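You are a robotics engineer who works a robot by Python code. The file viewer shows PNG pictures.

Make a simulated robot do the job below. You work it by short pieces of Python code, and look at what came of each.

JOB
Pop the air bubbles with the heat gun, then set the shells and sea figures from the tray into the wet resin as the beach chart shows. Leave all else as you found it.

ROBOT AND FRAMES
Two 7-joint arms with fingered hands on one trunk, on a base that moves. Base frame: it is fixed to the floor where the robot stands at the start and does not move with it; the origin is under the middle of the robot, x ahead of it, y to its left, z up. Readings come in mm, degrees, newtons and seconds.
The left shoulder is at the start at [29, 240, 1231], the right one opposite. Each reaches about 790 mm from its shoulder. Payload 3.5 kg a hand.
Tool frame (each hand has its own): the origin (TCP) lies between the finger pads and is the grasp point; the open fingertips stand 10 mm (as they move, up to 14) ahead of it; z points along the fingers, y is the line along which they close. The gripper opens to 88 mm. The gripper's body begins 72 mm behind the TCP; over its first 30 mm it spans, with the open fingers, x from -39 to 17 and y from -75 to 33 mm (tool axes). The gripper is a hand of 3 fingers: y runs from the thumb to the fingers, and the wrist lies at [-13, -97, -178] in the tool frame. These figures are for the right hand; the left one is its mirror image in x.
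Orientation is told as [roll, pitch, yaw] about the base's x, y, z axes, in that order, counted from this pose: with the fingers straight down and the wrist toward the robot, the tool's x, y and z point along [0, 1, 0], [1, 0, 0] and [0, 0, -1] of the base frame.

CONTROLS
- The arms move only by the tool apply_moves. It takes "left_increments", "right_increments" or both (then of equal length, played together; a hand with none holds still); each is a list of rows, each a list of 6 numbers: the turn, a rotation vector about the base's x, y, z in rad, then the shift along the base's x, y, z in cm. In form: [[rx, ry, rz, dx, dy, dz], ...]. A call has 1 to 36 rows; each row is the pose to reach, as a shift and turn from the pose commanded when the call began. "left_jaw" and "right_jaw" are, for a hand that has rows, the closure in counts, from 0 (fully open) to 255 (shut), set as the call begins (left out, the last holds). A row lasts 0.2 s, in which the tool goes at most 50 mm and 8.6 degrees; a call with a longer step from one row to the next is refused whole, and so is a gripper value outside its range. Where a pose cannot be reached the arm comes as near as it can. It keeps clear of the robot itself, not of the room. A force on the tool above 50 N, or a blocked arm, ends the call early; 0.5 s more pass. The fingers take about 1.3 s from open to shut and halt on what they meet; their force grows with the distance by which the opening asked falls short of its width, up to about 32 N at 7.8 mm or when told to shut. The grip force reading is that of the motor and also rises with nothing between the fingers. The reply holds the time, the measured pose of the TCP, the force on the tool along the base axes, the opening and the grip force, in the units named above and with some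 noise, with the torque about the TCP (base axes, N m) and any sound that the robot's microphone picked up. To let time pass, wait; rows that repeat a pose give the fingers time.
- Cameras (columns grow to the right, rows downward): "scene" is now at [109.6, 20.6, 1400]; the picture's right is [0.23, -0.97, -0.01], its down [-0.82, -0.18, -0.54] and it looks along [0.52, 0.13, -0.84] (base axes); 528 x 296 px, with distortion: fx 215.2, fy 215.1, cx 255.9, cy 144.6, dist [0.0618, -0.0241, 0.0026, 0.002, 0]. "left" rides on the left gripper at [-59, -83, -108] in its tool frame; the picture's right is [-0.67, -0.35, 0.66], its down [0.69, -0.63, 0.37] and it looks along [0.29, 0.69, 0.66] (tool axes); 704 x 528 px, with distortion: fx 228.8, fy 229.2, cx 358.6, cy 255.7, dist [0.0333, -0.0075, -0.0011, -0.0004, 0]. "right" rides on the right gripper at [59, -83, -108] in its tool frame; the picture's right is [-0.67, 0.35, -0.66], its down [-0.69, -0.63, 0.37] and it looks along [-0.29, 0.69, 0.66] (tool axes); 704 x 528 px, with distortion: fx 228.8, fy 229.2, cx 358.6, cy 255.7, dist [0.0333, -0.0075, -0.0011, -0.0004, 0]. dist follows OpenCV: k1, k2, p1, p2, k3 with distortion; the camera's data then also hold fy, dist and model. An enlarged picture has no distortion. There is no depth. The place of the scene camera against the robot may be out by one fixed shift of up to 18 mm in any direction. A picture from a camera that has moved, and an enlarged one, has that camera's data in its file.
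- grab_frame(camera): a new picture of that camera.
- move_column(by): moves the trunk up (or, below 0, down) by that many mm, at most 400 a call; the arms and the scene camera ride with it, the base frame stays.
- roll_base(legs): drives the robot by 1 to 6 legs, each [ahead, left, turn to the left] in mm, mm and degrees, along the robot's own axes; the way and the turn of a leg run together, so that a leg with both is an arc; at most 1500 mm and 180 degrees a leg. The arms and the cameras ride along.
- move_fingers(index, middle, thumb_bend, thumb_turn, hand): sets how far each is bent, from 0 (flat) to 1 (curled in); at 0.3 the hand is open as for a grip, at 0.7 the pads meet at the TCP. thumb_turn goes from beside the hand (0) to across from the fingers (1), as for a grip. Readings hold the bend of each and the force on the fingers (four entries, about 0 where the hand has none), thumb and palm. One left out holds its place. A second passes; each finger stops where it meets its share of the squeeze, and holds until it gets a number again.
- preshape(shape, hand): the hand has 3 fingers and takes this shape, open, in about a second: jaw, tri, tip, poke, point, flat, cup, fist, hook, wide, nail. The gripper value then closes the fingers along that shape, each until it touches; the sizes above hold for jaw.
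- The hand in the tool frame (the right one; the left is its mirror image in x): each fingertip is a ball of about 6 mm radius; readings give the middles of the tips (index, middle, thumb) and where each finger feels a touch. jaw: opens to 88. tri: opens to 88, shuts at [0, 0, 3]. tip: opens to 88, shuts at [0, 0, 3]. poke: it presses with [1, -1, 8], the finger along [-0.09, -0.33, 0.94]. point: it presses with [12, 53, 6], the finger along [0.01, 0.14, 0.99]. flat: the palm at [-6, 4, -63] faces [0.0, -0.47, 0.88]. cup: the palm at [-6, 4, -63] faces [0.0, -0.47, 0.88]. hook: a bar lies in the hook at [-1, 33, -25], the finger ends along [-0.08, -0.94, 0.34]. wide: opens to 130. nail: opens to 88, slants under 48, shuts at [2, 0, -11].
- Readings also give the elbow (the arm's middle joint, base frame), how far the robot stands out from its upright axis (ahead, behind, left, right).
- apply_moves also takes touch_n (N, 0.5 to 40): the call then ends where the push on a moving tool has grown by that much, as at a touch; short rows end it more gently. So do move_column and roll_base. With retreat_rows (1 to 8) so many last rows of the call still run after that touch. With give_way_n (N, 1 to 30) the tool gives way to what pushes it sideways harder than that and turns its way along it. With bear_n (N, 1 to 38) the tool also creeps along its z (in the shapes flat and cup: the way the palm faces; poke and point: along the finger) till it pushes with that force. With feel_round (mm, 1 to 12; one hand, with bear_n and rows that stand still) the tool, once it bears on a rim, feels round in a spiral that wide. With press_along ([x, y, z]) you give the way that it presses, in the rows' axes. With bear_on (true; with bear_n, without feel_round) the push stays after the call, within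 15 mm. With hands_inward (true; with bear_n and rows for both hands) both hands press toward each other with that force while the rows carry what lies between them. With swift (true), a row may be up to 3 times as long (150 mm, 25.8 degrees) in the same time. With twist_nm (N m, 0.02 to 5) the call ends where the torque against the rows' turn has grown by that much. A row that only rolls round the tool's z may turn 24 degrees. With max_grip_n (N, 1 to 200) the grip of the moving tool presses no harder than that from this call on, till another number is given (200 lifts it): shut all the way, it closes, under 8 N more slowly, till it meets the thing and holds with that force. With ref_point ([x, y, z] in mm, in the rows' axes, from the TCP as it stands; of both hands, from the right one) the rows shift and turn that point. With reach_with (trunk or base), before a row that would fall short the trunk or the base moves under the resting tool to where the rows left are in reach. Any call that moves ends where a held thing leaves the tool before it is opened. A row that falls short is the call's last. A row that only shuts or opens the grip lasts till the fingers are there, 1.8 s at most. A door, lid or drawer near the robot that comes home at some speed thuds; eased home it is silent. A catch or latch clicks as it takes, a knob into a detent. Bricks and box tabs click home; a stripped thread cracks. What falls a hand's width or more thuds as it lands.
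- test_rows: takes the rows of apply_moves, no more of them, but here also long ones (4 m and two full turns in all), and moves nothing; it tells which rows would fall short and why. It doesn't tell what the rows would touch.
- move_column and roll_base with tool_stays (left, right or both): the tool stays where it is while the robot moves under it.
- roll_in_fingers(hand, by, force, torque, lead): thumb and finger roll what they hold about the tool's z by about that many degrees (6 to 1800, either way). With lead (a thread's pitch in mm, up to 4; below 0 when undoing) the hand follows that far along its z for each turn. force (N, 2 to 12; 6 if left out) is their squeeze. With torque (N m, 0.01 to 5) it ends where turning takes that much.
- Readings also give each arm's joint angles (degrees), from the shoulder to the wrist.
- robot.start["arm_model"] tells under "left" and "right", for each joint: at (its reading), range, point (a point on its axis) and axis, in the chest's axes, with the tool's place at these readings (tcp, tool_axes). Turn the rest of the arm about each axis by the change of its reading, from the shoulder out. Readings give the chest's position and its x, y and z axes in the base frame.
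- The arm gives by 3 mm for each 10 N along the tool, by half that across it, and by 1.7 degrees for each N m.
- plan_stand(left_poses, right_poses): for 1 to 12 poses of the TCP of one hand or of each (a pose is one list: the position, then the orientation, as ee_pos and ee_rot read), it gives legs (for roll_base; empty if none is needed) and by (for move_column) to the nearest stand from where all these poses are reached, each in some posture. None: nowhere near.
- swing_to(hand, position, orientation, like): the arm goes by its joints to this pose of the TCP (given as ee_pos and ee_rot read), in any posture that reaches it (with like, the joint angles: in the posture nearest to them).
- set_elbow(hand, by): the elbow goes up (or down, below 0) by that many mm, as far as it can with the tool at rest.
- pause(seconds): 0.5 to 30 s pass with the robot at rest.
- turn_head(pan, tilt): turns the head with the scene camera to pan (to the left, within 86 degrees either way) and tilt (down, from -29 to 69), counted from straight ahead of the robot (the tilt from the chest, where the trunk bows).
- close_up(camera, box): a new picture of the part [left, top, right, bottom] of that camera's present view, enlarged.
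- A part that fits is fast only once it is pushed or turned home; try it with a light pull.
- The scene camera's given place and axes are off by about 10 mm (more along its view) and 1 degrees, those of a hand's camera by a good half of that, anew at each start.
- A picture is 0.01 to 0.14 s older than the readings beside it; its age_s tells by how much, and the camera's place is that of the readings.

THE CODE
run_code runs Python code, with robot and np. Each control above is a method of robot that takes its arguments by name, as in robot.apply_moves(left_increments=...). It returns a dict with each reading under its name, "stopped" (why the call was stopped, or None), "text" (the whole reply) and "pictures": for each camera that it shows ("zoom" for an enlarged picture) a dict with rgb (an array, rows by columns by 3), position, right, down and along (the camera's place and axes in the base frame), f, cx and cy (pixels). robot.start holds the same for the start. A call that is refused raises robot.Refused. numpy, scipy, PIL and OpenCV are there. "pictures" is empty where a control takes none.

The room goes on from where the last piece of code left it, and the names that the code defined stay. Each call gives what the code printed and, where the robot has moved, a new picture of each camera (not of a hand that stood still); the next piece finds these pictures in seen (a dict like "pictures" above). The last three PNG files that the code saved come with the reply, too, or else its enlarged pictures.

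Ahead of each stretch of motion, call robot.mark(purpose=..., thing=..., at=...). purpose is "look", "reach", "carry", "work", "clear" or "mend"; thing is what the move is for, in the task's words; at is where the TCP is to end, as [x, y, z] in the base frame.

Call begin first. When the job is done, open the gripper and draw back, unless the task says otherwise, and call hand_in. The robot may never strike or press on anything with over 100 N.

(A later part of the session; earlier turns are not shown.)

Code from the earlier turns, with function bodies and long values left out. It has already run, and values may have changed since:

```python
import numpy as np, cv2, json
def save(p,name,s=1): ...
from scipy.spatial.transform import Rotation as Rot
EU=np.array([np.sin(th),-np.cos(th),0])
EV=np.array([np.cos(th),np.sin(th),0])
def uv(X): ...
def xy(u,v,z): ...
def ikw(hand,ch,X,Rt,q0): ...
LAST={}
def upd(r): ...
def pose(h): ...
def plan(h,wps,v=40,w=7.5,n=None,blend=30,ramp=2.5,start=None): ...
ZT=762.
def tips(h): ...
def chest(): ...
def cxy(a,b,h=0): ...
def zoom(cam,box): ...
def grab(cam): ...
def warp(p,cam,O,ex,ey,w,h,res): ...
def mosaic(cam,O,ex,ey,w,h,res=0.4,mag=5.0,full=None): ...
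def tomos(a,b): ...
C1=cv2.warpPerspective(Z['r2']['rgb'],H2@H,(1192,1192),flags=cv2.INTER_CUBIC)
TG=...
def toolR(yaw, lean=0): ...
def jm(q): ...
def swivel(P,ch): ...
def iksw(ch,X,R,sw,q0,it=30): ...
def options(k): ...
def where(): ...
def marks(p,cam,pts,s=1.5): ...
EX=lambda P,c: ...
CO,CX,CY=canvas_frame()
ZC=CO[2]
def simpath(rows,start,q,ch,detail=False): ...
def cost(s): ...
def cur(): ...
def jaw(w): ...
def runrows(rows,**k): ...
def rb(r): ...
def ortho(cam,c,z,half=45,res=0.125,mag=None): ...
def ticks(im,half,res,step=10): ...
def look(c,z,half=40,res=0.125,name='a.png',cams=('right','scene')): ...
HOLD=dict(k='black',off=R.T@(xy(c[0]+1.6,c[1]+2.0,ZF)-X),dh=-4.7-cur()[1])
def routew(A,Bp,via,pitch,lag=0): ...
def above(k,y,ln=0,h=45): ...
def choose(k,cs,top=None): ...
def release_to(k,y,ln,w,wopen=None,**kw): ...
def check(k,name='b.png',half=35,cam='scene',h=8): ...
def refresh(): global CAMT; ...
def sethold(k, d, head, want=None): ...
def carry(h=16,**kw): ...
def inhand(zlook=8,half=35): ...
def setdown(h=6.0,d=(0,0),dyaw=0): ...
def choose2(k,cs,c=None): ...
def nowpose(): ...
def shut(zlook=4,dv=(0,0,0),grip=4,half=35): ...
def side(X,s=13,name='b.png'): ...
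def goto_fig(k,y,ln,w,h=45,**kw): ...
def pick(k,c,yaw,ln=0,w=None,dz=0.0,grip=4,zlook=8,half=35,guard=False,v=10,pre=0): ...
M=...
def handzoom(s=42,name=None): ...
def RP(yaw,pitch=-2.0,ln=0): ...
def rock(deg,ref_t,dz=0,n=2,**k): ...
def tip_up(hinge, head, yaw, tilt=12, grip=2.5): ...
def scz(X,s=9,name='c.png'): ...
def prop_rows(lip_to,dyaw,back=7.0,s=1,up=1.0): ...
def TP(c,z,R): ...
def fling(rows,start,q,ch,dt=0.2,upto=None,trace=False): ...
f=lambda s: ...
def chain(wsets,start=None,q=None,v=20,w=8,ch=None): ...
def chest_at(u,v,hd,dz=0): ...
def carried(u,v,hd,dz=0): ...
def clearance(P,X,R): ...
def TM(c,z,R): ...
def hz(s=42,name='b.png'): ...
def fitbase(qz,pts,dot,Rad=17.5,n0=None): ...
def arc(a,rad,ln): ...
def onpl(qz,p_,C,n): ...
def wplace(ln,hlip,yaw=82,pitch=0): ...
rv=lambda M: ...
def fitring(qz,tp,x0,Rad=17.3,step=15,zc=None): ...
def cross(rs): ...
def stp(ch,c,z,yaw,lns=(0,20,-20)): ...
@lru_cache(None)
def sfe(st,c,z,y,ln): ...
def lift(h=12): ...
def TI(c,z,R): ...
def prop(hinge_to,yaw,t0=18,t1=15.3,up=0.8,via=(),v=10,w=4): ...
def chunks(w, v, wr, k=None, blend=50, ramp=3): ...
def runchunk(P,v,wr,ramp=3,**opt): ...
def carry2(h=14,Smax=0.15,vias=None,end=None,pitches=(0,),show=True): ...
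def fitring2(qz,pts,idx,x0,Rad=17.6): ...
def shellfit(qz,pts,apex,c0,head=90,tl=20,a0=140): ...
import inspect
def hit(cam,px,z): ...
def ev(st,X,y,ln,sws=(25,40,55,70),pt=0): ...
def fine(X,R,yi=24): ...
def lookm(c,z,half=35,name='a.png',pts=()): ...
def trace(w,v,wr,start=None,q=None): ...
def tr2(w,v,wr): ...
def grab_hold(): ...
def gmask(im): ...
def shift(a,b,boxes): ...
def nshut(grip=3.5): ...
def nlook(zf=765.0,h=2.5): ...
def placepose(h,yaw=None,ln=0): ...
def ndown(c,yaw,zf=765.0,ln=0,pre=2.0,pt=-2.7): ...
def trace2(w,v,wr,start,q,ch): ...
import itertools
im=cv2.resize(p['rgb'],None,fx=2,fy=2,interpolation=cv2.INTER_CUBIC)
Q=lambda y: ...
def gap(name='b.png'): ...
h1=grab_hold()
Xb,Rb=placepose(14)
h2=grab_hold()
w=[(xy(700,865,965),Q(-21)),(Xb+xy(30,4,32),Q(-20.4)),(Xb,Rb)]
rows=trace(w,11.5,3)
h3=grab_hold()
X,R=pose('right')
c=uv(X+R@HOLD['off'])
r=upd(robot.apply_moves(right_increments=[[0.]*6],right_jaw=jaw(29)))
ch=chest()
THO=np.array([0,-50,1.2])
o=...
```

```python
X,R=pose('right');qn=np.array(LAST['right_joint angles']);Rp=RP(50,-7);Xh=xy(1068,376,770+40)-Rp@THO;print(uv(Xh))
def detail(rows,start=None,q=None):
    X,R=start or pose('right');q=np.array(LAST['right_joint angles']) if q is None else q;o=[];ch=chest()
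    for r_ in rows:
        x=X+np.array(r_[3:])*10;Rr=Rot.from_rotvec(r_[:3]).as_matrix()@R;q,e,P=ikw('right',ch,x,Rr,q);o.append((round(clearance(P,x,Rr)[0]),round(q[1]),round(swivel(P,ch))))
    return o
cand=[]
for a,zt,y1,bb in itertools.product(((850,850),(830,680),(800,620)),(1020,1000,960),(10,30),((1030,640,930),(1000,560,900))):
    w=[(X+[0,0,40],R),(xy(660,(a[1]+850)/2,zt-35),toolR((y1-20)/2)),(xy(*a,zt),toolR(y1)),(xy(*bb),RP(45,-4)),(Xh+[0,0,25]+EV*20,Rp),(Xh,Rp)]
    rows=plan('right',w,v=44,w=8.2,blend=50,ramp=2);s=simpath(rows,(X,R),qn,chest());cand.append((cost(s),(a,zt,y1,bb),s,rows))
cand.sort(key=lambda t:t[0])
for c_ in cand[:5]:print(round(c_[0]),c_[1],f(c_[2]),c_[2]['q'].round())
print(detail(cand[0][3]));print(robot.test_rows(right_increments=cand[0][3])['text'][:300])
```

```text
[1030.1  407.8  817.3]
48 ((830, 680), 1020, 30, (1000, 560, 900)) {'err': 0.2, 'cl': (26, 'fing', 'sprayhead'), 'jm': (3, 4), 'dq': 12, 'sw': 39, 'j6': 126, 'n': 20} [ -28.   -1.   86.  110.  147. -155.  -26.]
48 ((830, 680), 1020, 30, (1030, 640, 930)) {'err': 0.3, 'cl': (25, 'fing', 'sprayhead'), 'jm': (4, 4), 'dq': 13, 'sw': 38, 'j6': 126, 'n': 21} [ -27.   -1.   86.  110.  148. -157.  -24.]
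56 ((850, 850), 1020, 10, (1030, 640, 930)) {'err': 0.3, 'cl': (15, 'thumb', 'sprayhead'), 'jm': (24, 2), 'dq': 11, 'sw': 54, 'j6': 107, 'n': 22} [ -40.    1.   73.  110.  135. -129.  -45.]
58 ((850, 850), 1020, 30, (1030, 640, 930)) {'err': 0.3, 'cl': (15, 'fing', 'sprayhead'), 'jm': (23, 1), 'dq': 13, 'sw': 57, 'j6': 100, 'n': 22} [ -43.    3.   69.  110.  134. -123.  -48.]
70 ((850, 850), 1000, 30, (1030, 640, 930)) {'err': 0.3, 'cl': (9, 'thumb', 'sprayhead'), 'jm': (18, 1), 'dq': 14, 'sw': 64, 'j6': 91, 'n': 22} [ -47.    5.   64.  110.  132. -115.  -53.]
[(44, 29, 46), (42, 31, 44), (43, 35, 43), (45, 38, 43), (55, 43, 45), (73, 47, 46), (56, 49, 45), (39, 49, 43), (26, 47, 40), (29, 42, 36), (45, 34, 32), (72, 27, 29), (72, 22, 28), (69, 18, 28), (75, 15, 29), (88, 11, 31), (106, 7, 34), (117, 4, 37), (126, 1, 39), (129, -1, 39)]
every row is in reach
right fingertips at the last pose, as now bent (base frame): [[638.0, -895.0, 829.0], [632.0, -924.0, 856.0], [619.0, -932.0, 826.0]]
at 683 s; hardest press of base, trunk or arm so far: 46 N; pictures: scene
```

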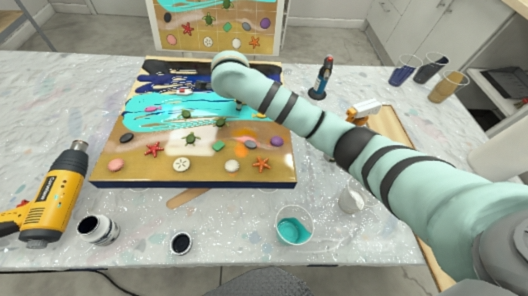

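```python
w=[(X+[0,0,40],R),(xy(660,860,975),toolR(-5)),(xy(850,865,1010),toolR(15)),(xy(1030,770,975),toolR(35)),(xy(1040,560,890),RP(47,-5)),(Xh+[0,0,25]+EV*20,Rp),(Xh,Rp)]
rows=plan('right',w,v=44,w=8.2,blend=60,ramp=2);s=simpath(rows,(X,R),qn,chest());print(f(s),s['q'].round(),detail(rows))
assert s['cl'][0]>24 and s['err']<2 and s['jm'][0]>12
robot.mark(purpose='reach',thing='tray',at=[float(x) for x in Xh-[0,0,40]])
r=runrows(rows);rb(r);print(uv(r['right_elbow']))
look((1068,400),768,half=80,res=.25,cams=('right',))
```

```text
{'err': 0.3, 'cl': (33, 'fore', 'sprayhead'), 'jm': (23, 1), 'dq': 12, 'sw': 57, 'j6': 99, 'n': 23} [ -42.    2.   70.  110.  134. -124.  -47.] [(44, 29, 46), (37, 33, 46), (33, 38, 47), (42, 45, 49), (60, 51, 52), (79, 56, 53), (81, 60, 54), (65, 63, 54), (47, 64, 53), (41, 63, 52), (56, 61, 51), (76, 59, 49), (91, 56, 48), (102, 52, 47), (112, 46, 47), (130, 39, 47), (113, 33, 48), (96, 27, 49), (89, 21, 51), (95, 15, 53), (109, 9, 55), (126, 4, 57), (129, 2, 57)]
t 688.5 None tcp [1033.9  408.4  818.2] yaw,lean [49.9 -0.1] F [0.6, -0.4, 0.5] w 29.2 g 0.0 q [-40, 2, 73, 111, 135, -129, -44] ff [0.1, 0.0, 0.0, 0.1, 0.0, 0.1] tips [1.1, 21.1, -10.9] [0.7, -20.6, -12.5]
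[903.  171.4 960.1]
at 689 s; hardest press of base, trunk or arm so far: 46 N; pictures: scene, right, a.png
```

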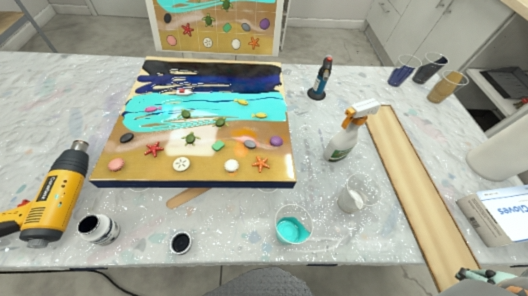

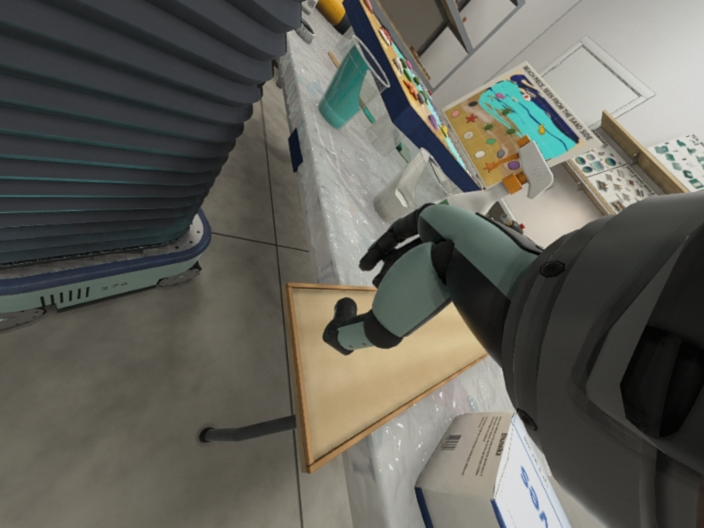

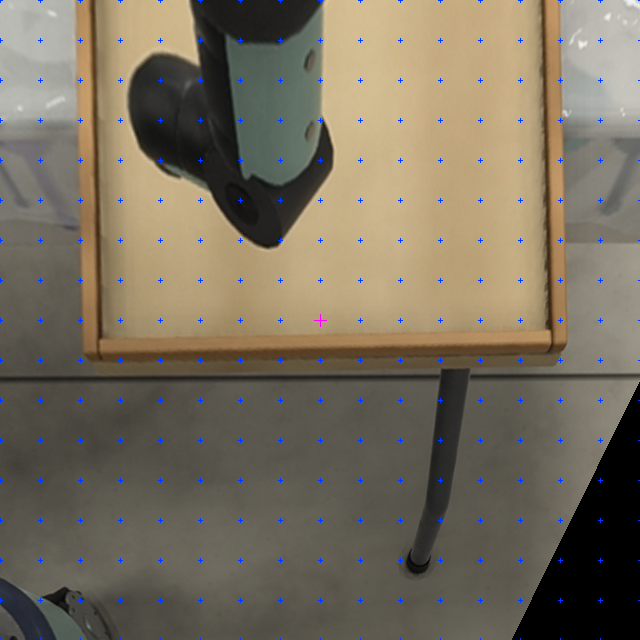

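```python
X,R=pose('right');Xs=xy(1059,379,771.3)-Rp@THO
rows=plan('right',[(Xs+[0,0,30],Rp),(Xs+[0,0,14],Rp)],v=6,w=5,blend=5,ramp=1)+plan('right',[(Xs+[0,0,14],Rp),(Xs,Rp)],v=6,w=5,blend=0,ramp=1)[-3:]
print(np.round(np.array(rows)[:,3:],1).tolist(),detail(rows))
r=runrows(rows,right_jaw=0);rb(r);print([uv(t) for t in tips('right')],uv(r['right_elbow']))
look((1068,400),769,half=80,res=.25,cams=('right',))
X,R=pose('right');Xe=xy(1055.7,607.5,771.3)-Rp@THO
prow=plan('right',[(Xe,Rp)],v=12,w=5,ramp=3);s=simpath(prow,(X,R),np.array(LAST['right_joint angles']),chest());print(f(s),detail(prow))
```

```text
[[-0.0, 0.4, -0.3], [-0.0, 0.8, -0.6], [-0.1, 1.2, -1.0], [-0.1, 1.3, -1.5], [-0.1, 1.3, -2.1], [-0.1, 1.3, -2.6], [-0.1, 1.3, -2.9], [-0.1, 1.3, -3.5], [-0.1, 1.3, -4.0]] [(127, 1, 53), (127, 0, 52), (126, -1, 52), (124, -1, 51), (121, -1, 51), (119, -2, 50), (117, -2, 50), (114, -2, 49), (112, -2, 49)]
t 690.6 None tcp [1020.5  409.1  777.2] yaw,lean [50.1  0. ] F [-0.2, -0.4, 0.6] w 80.4 g 0.1 q [-37, -2, 70, 108, 128, -125, -52] ff [0.1, 0.1, 0.0, 0.0, 0.0, 0.0] tips [0.6, 47.6, 1.6] [-0.3, -49.8, 0.7]
[array([983.7, 439. , 781.7]), array([1031. ,  409.4,  816.8]), array([1058.5,  377.7,  770.1])] [887.1 178.8 946.1]
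{'err': 0.2, 'cl': (40, 'wrist', 'box'), 'jm': (22, 2), 'dq': 2, 'sw': 29, 'j6': 117, 'n': 22} [(110, -1, 52), (105, -1, 51), (98, 0, 50), (71, 1, 49), (71, 2, 48), (72, 3, 46), (69, 4, 45), (63, 5, 44), (57, 7, 42), (52, 8, 41), (48, 9, 40), (45, 10, 39), (42, 11, 37), (41, 12, 36), (40, 13, 35), (40, 14, 34), (41, 16, 33), (42, 17, 32), (45, 18, 30), (48, 19, 29), (50, 19, 29), (51, 20, 29)]
at 691 s; hardest press of base, trunk or arm so far: 46 N; pictures: scene, right, a.png
```

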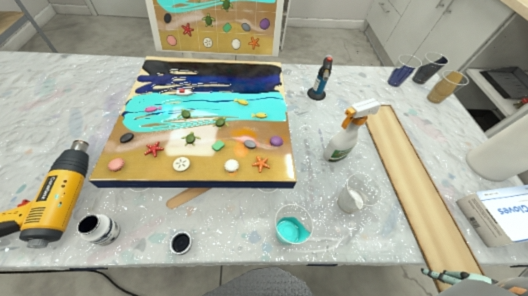

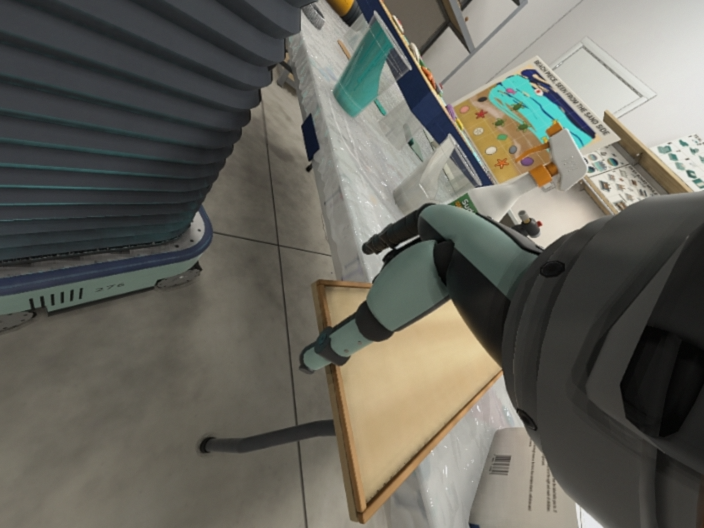

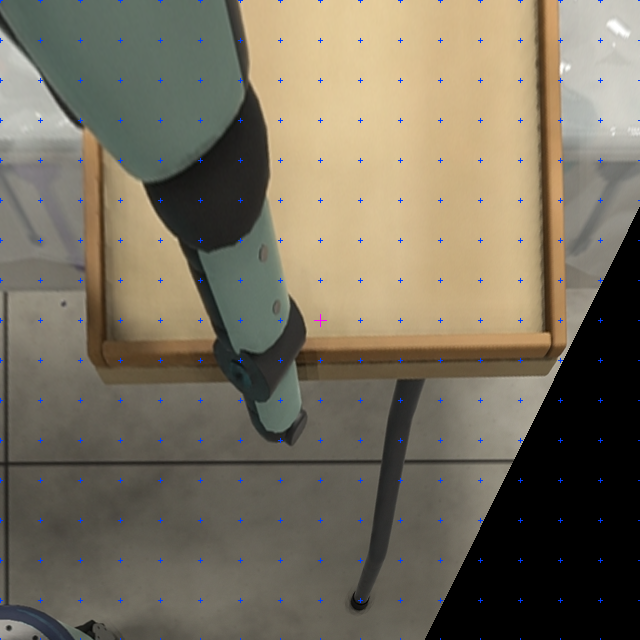

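```python
robot.mark(purpose='work',thing='tray',at=[float(x) for x in Xe])
r=runrows(prow);rb(r);print([uv(t) for t in tips('right')])
look((1066,620),769,half=80,res=.25,cams=('right',))
def trayview(p,name=None):
    im,m=warp(p,'scene',xy(940,560,769),EU,EV,260,700,1.0);return im
g=grab('scene');i1=trayview(g)
try:
    g0=dict(robot.start['pictures']['scene']);g0['hd']=0;i0=trayview(g0);save(np.hstack([i0,i1]),'b.png',1.2)
except Exception as e:
    print(e);save(i1,'b.png')
```

```text
t 696.5 None tcp [1016.2  640.2  780.6] yaw,lean [49.9  0.2] F [-1.7, 0.4, 0.9] w 77.3 g 0.1 q [-12, 20, 60, 95, 108, -116, -38] ff [0.0, 0.1, 0.0, 0.0, 1.0, 0.0] tips [0.6, 47.6, 1.6] [0.9, -45.8, 1.1] right_touch: [-, -, [-2.7, -44.2, 4.2]]
[array([979.5, 670.4, 784.7]), array([1026.3,  640.6,  820.3]), array([1050.3,  610.4,  774. ])]
at 697 s; hardest press of base, trunk or arm so far: 46 N; pictures: scene, right, a.png, b.png
```

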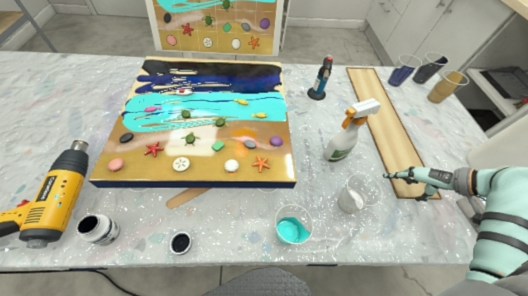

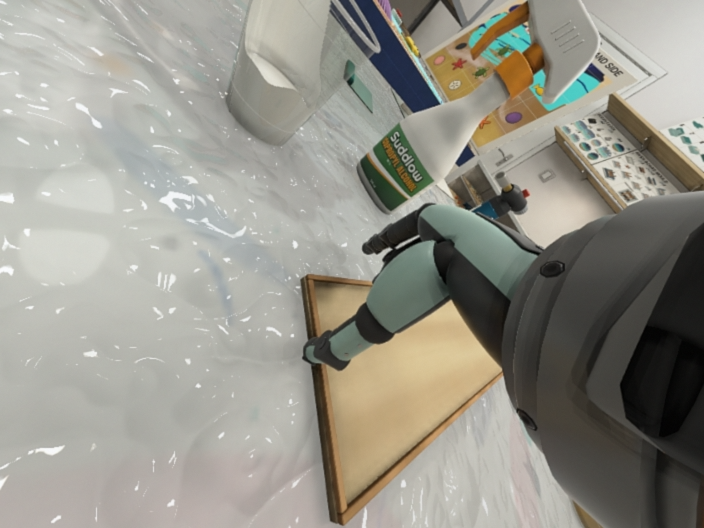

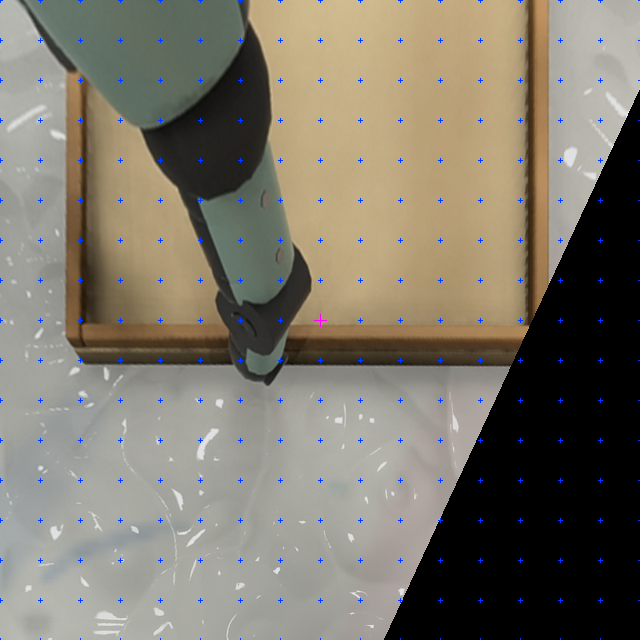

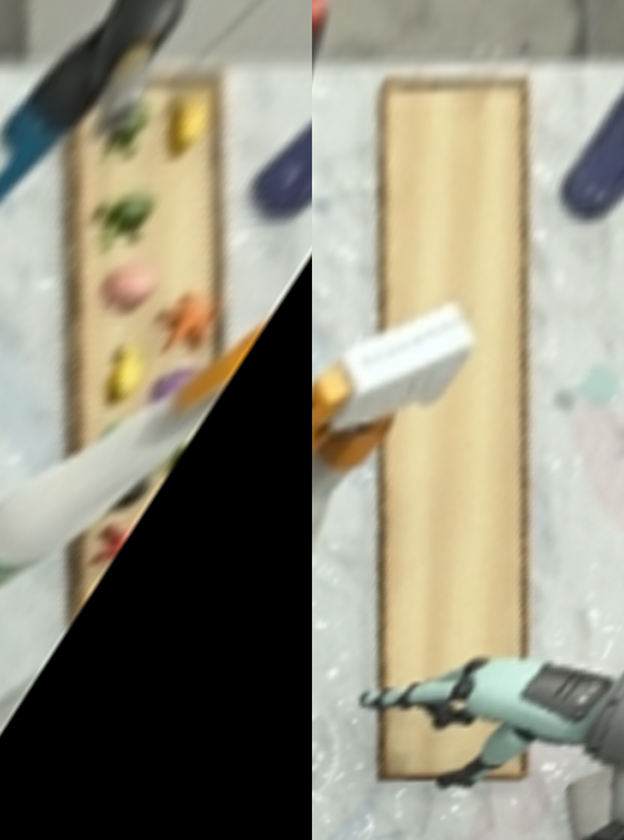

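```python
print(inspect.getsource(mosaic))
M=mosaic()
im=M[0] if isinstance(M,tuple) else M
print(im.shape,C1.shape)
save(np.hstack([im,C1]) if im.shape==C1.shape else im,'a.png',0.72)
```

```text
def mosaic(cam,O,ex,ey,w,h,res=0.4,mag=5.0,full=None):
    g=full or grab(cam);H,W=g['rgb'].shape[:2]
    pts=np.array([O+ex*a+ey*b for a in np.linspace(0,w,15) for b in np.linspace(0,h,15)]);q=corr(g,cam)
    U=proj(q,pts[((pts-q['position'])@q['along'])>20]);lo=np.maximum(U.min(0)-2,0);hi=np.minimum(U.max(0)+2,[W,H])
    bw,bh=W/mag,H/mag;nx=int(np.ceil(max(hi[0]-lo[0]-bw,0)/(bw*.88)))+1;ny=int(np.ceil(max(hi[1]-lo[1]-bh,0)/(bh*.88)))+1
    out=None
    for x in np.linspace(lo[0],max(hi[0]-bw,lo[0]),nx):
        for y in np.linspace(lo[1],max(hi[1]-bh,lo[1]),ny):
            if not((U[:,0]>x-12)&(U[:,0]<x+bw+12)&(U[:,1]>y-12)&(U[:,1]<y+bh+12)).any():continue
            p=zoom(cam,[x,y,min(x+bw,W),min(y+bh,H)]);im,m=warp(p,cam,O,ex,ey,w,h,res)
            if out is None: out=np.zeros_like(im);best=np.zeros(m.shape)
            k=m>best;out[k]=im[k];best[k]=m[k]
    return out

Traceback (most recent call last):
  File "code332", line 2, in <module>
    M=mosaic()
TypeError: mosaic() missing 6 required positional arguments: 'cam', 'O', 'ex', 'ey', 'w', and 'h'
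at 697 s; hardest press of base, trunk or arm so far: 46 N; pictures: none, as the robot has not moved
```

```python
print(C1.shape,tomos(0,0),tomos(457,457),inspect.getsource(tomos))
x0,y0=tomos(0,0);a0=-x0*.4;b0=-(C1.shape[0]-y0)*.4;W_,H_=C1.shape[1]*.4,C1.shape[0]*.4;print(a0,b0,W_,H_)
MF=mosaic('scene',cxy(a0,b0,3),CX,CY,W_,H_,res=.4)
A_=np.ascontiguousarray(MF.copy());B_=np.ascontiguousarray(C1.copy())
for k,t in TG.items():
    x,y=tomos(t[0],t[1])
    for I in(A_,B_):cv2.drawMarker(I,(int(x),int(y)),(255,0,255),cv2.MARKER_CROSS,14,1)
save(np.hstack([A_,B_[:A_.shape[0]]]),'a.png',0.75);save(MF,'b.png')
```

```text
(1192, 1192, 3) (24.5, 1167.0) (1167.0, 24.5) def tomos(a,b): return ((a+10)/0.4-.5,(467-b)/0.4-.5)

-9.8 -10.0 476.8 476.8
at 706 s; hardest press of base, trunk or arm so far: 46 N; pictures: a.png, b.png
```

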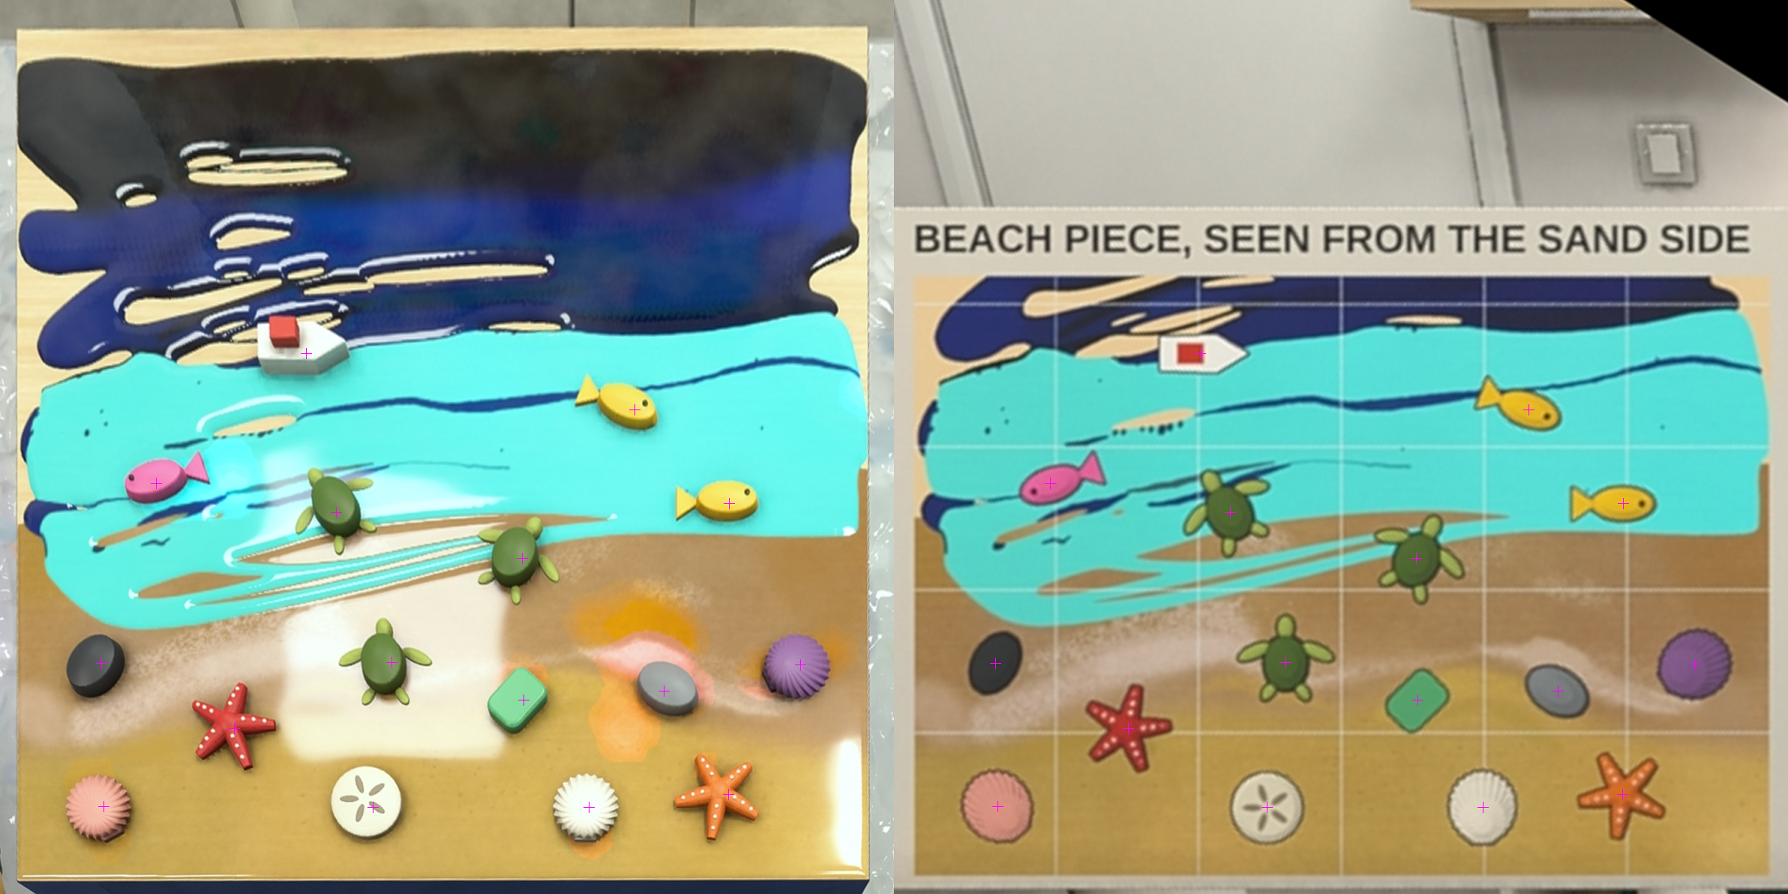

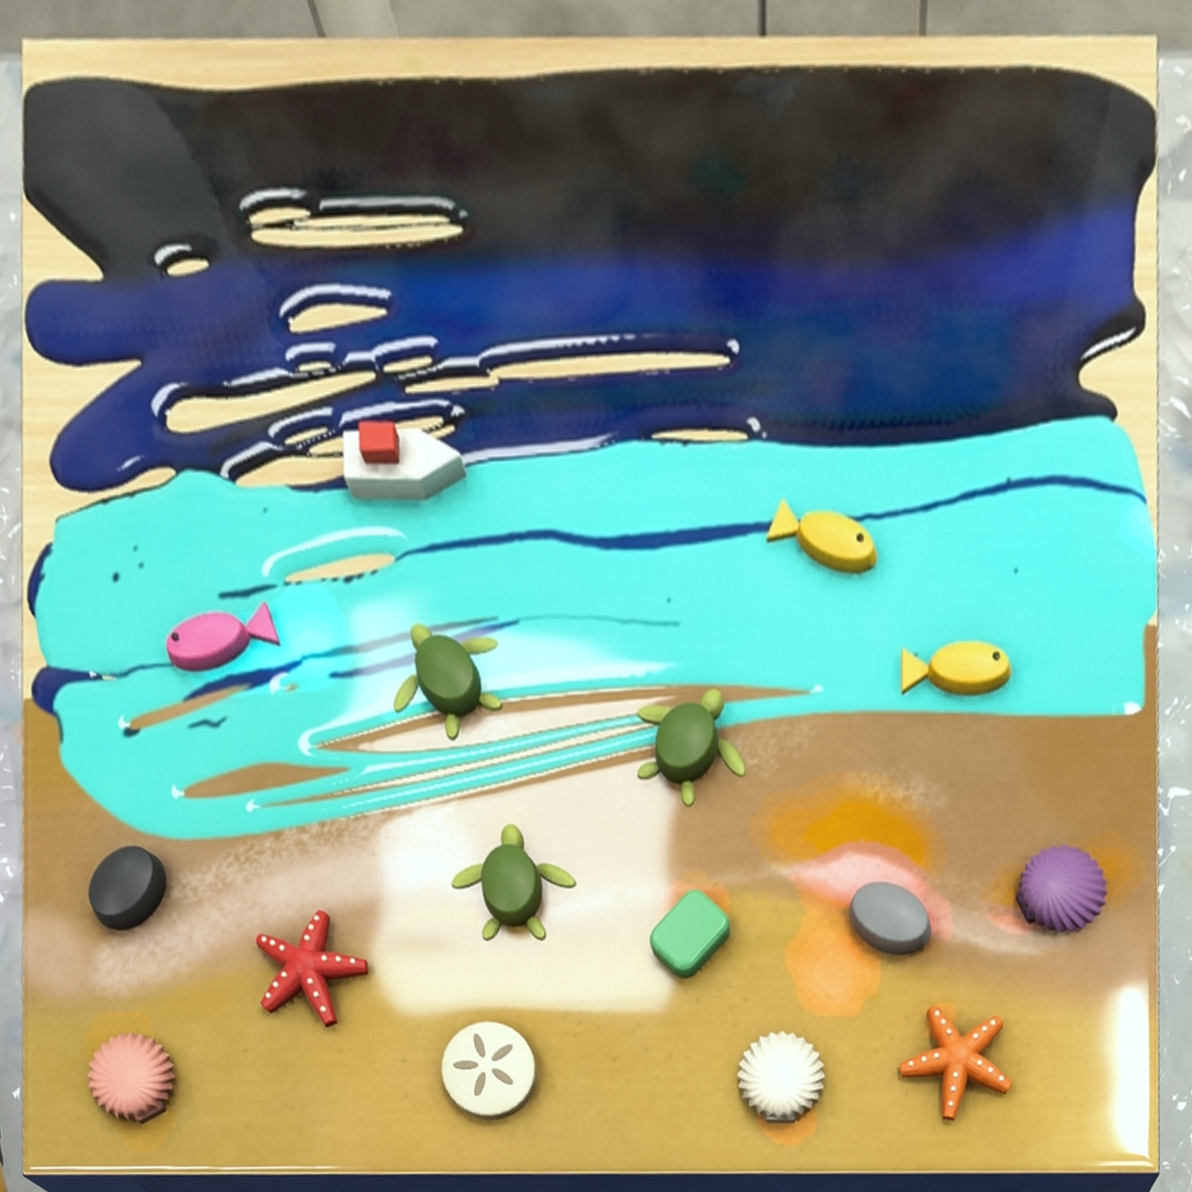

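```python
X,R=pose('right');Xr=xy(1025,500,900)
rows=plan('right',[(X-EV*18+[0,0,8],R),(X-EV*60+[0,0,70],R),(Xr,toolR(45))],v=26,w=6,blend=25,ramp=2);s=simpath(rows,(X,R),np.array(LAST['right_joint angles']),chest());print(f(s),detail(rows))
assert s['cl'][0]>24 and s['err']<2 and s['jm'][0]>10
robot.mark(purpose='clear',thing='tray',at=[float(x) for x in Xr])
r=runrows(rows,right_jaw=0);rb(r);print(r['left_width'],uv(r['left_ee_pos']))
g=grab('scene');g0=dict(robot.start['pictures']['scene']);g0['hd']=0
i0=warp(g0,'scene',xy(-150,430,ZT+3),EU,EV,1500,800,1.3)[0];i1=warp(g,'scene',xy(-150,430,ZT+3),EU,EV,1500,800,1.3)[0]
save(np.vstack([i0,i1]),'a.png');save(zoom('scene',[0,125,220,270]),'b.png',2)
```

```text
{'err': 0.2, 'cl': (54, 'wrist', 'box'), 'jm': (20, 4), 'dq': 4, 'sw': 53, 'j6': 116, 'n': 9} [(54, 19, 31), (61, 19, 34), (73, 20, 37), (75, 20, 40), (79, 20, 43), (87, 19, 46), (98, 19, 49), (110, 18, 52), (116, 18, 53)]
t 708.6 None tcp [1024.5  498.   898.9] yaw,lean [45.3 -0.3] F [-0.2, -0.1, -0.4] w 80.9 g 0.2 q [-41, 18, 69, 124, 129, -118, -20] ff [0.0, 0.0, 0.0, 0.0, 0.0, 0.1] tips [0.6, 47.6, 1.6] [-0.2, -50.8, 1.4]
99.4 [ 15.  270.4 859.4]
at 711 s; hardest press of base, trunk or arm so far: 46 N; pictures: scene, right, a.png, b.png
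```

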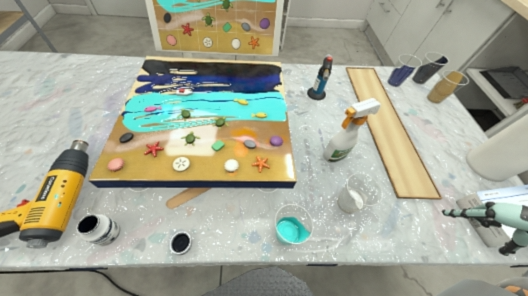

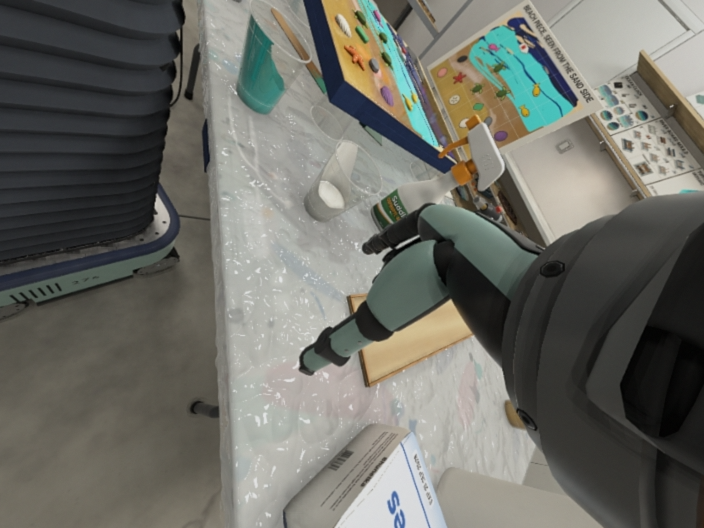

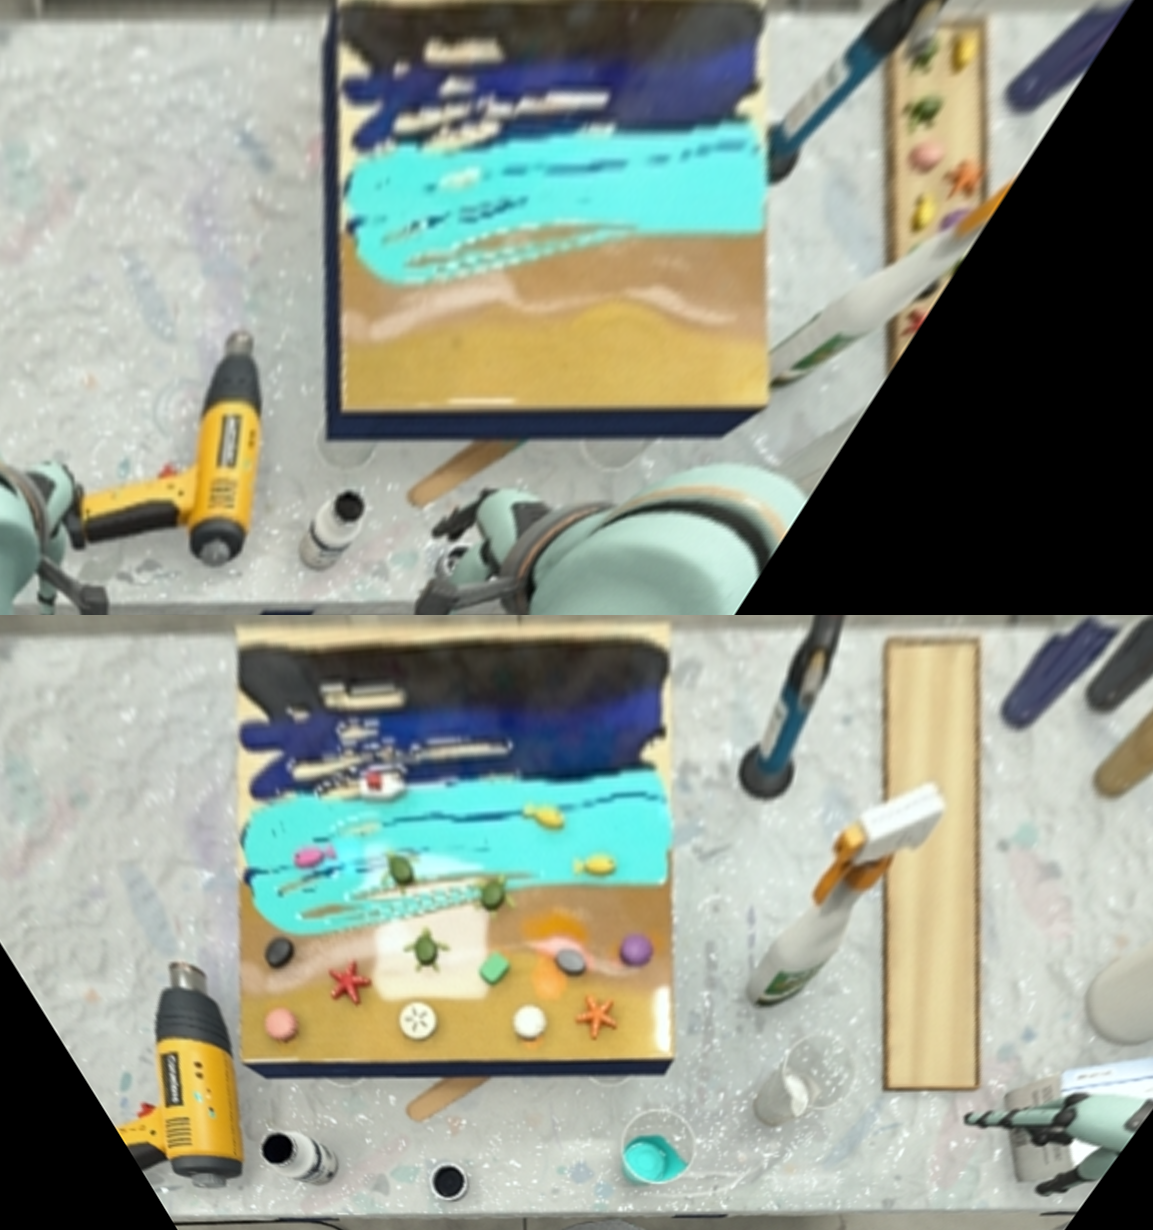

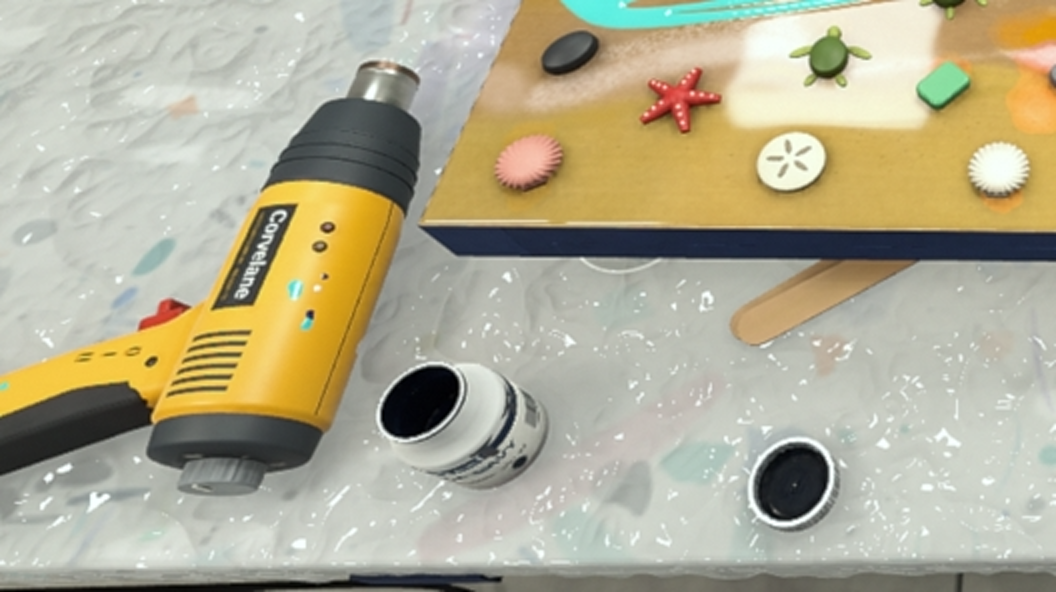

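Request:
hand_in()

```text
Handed in.
```

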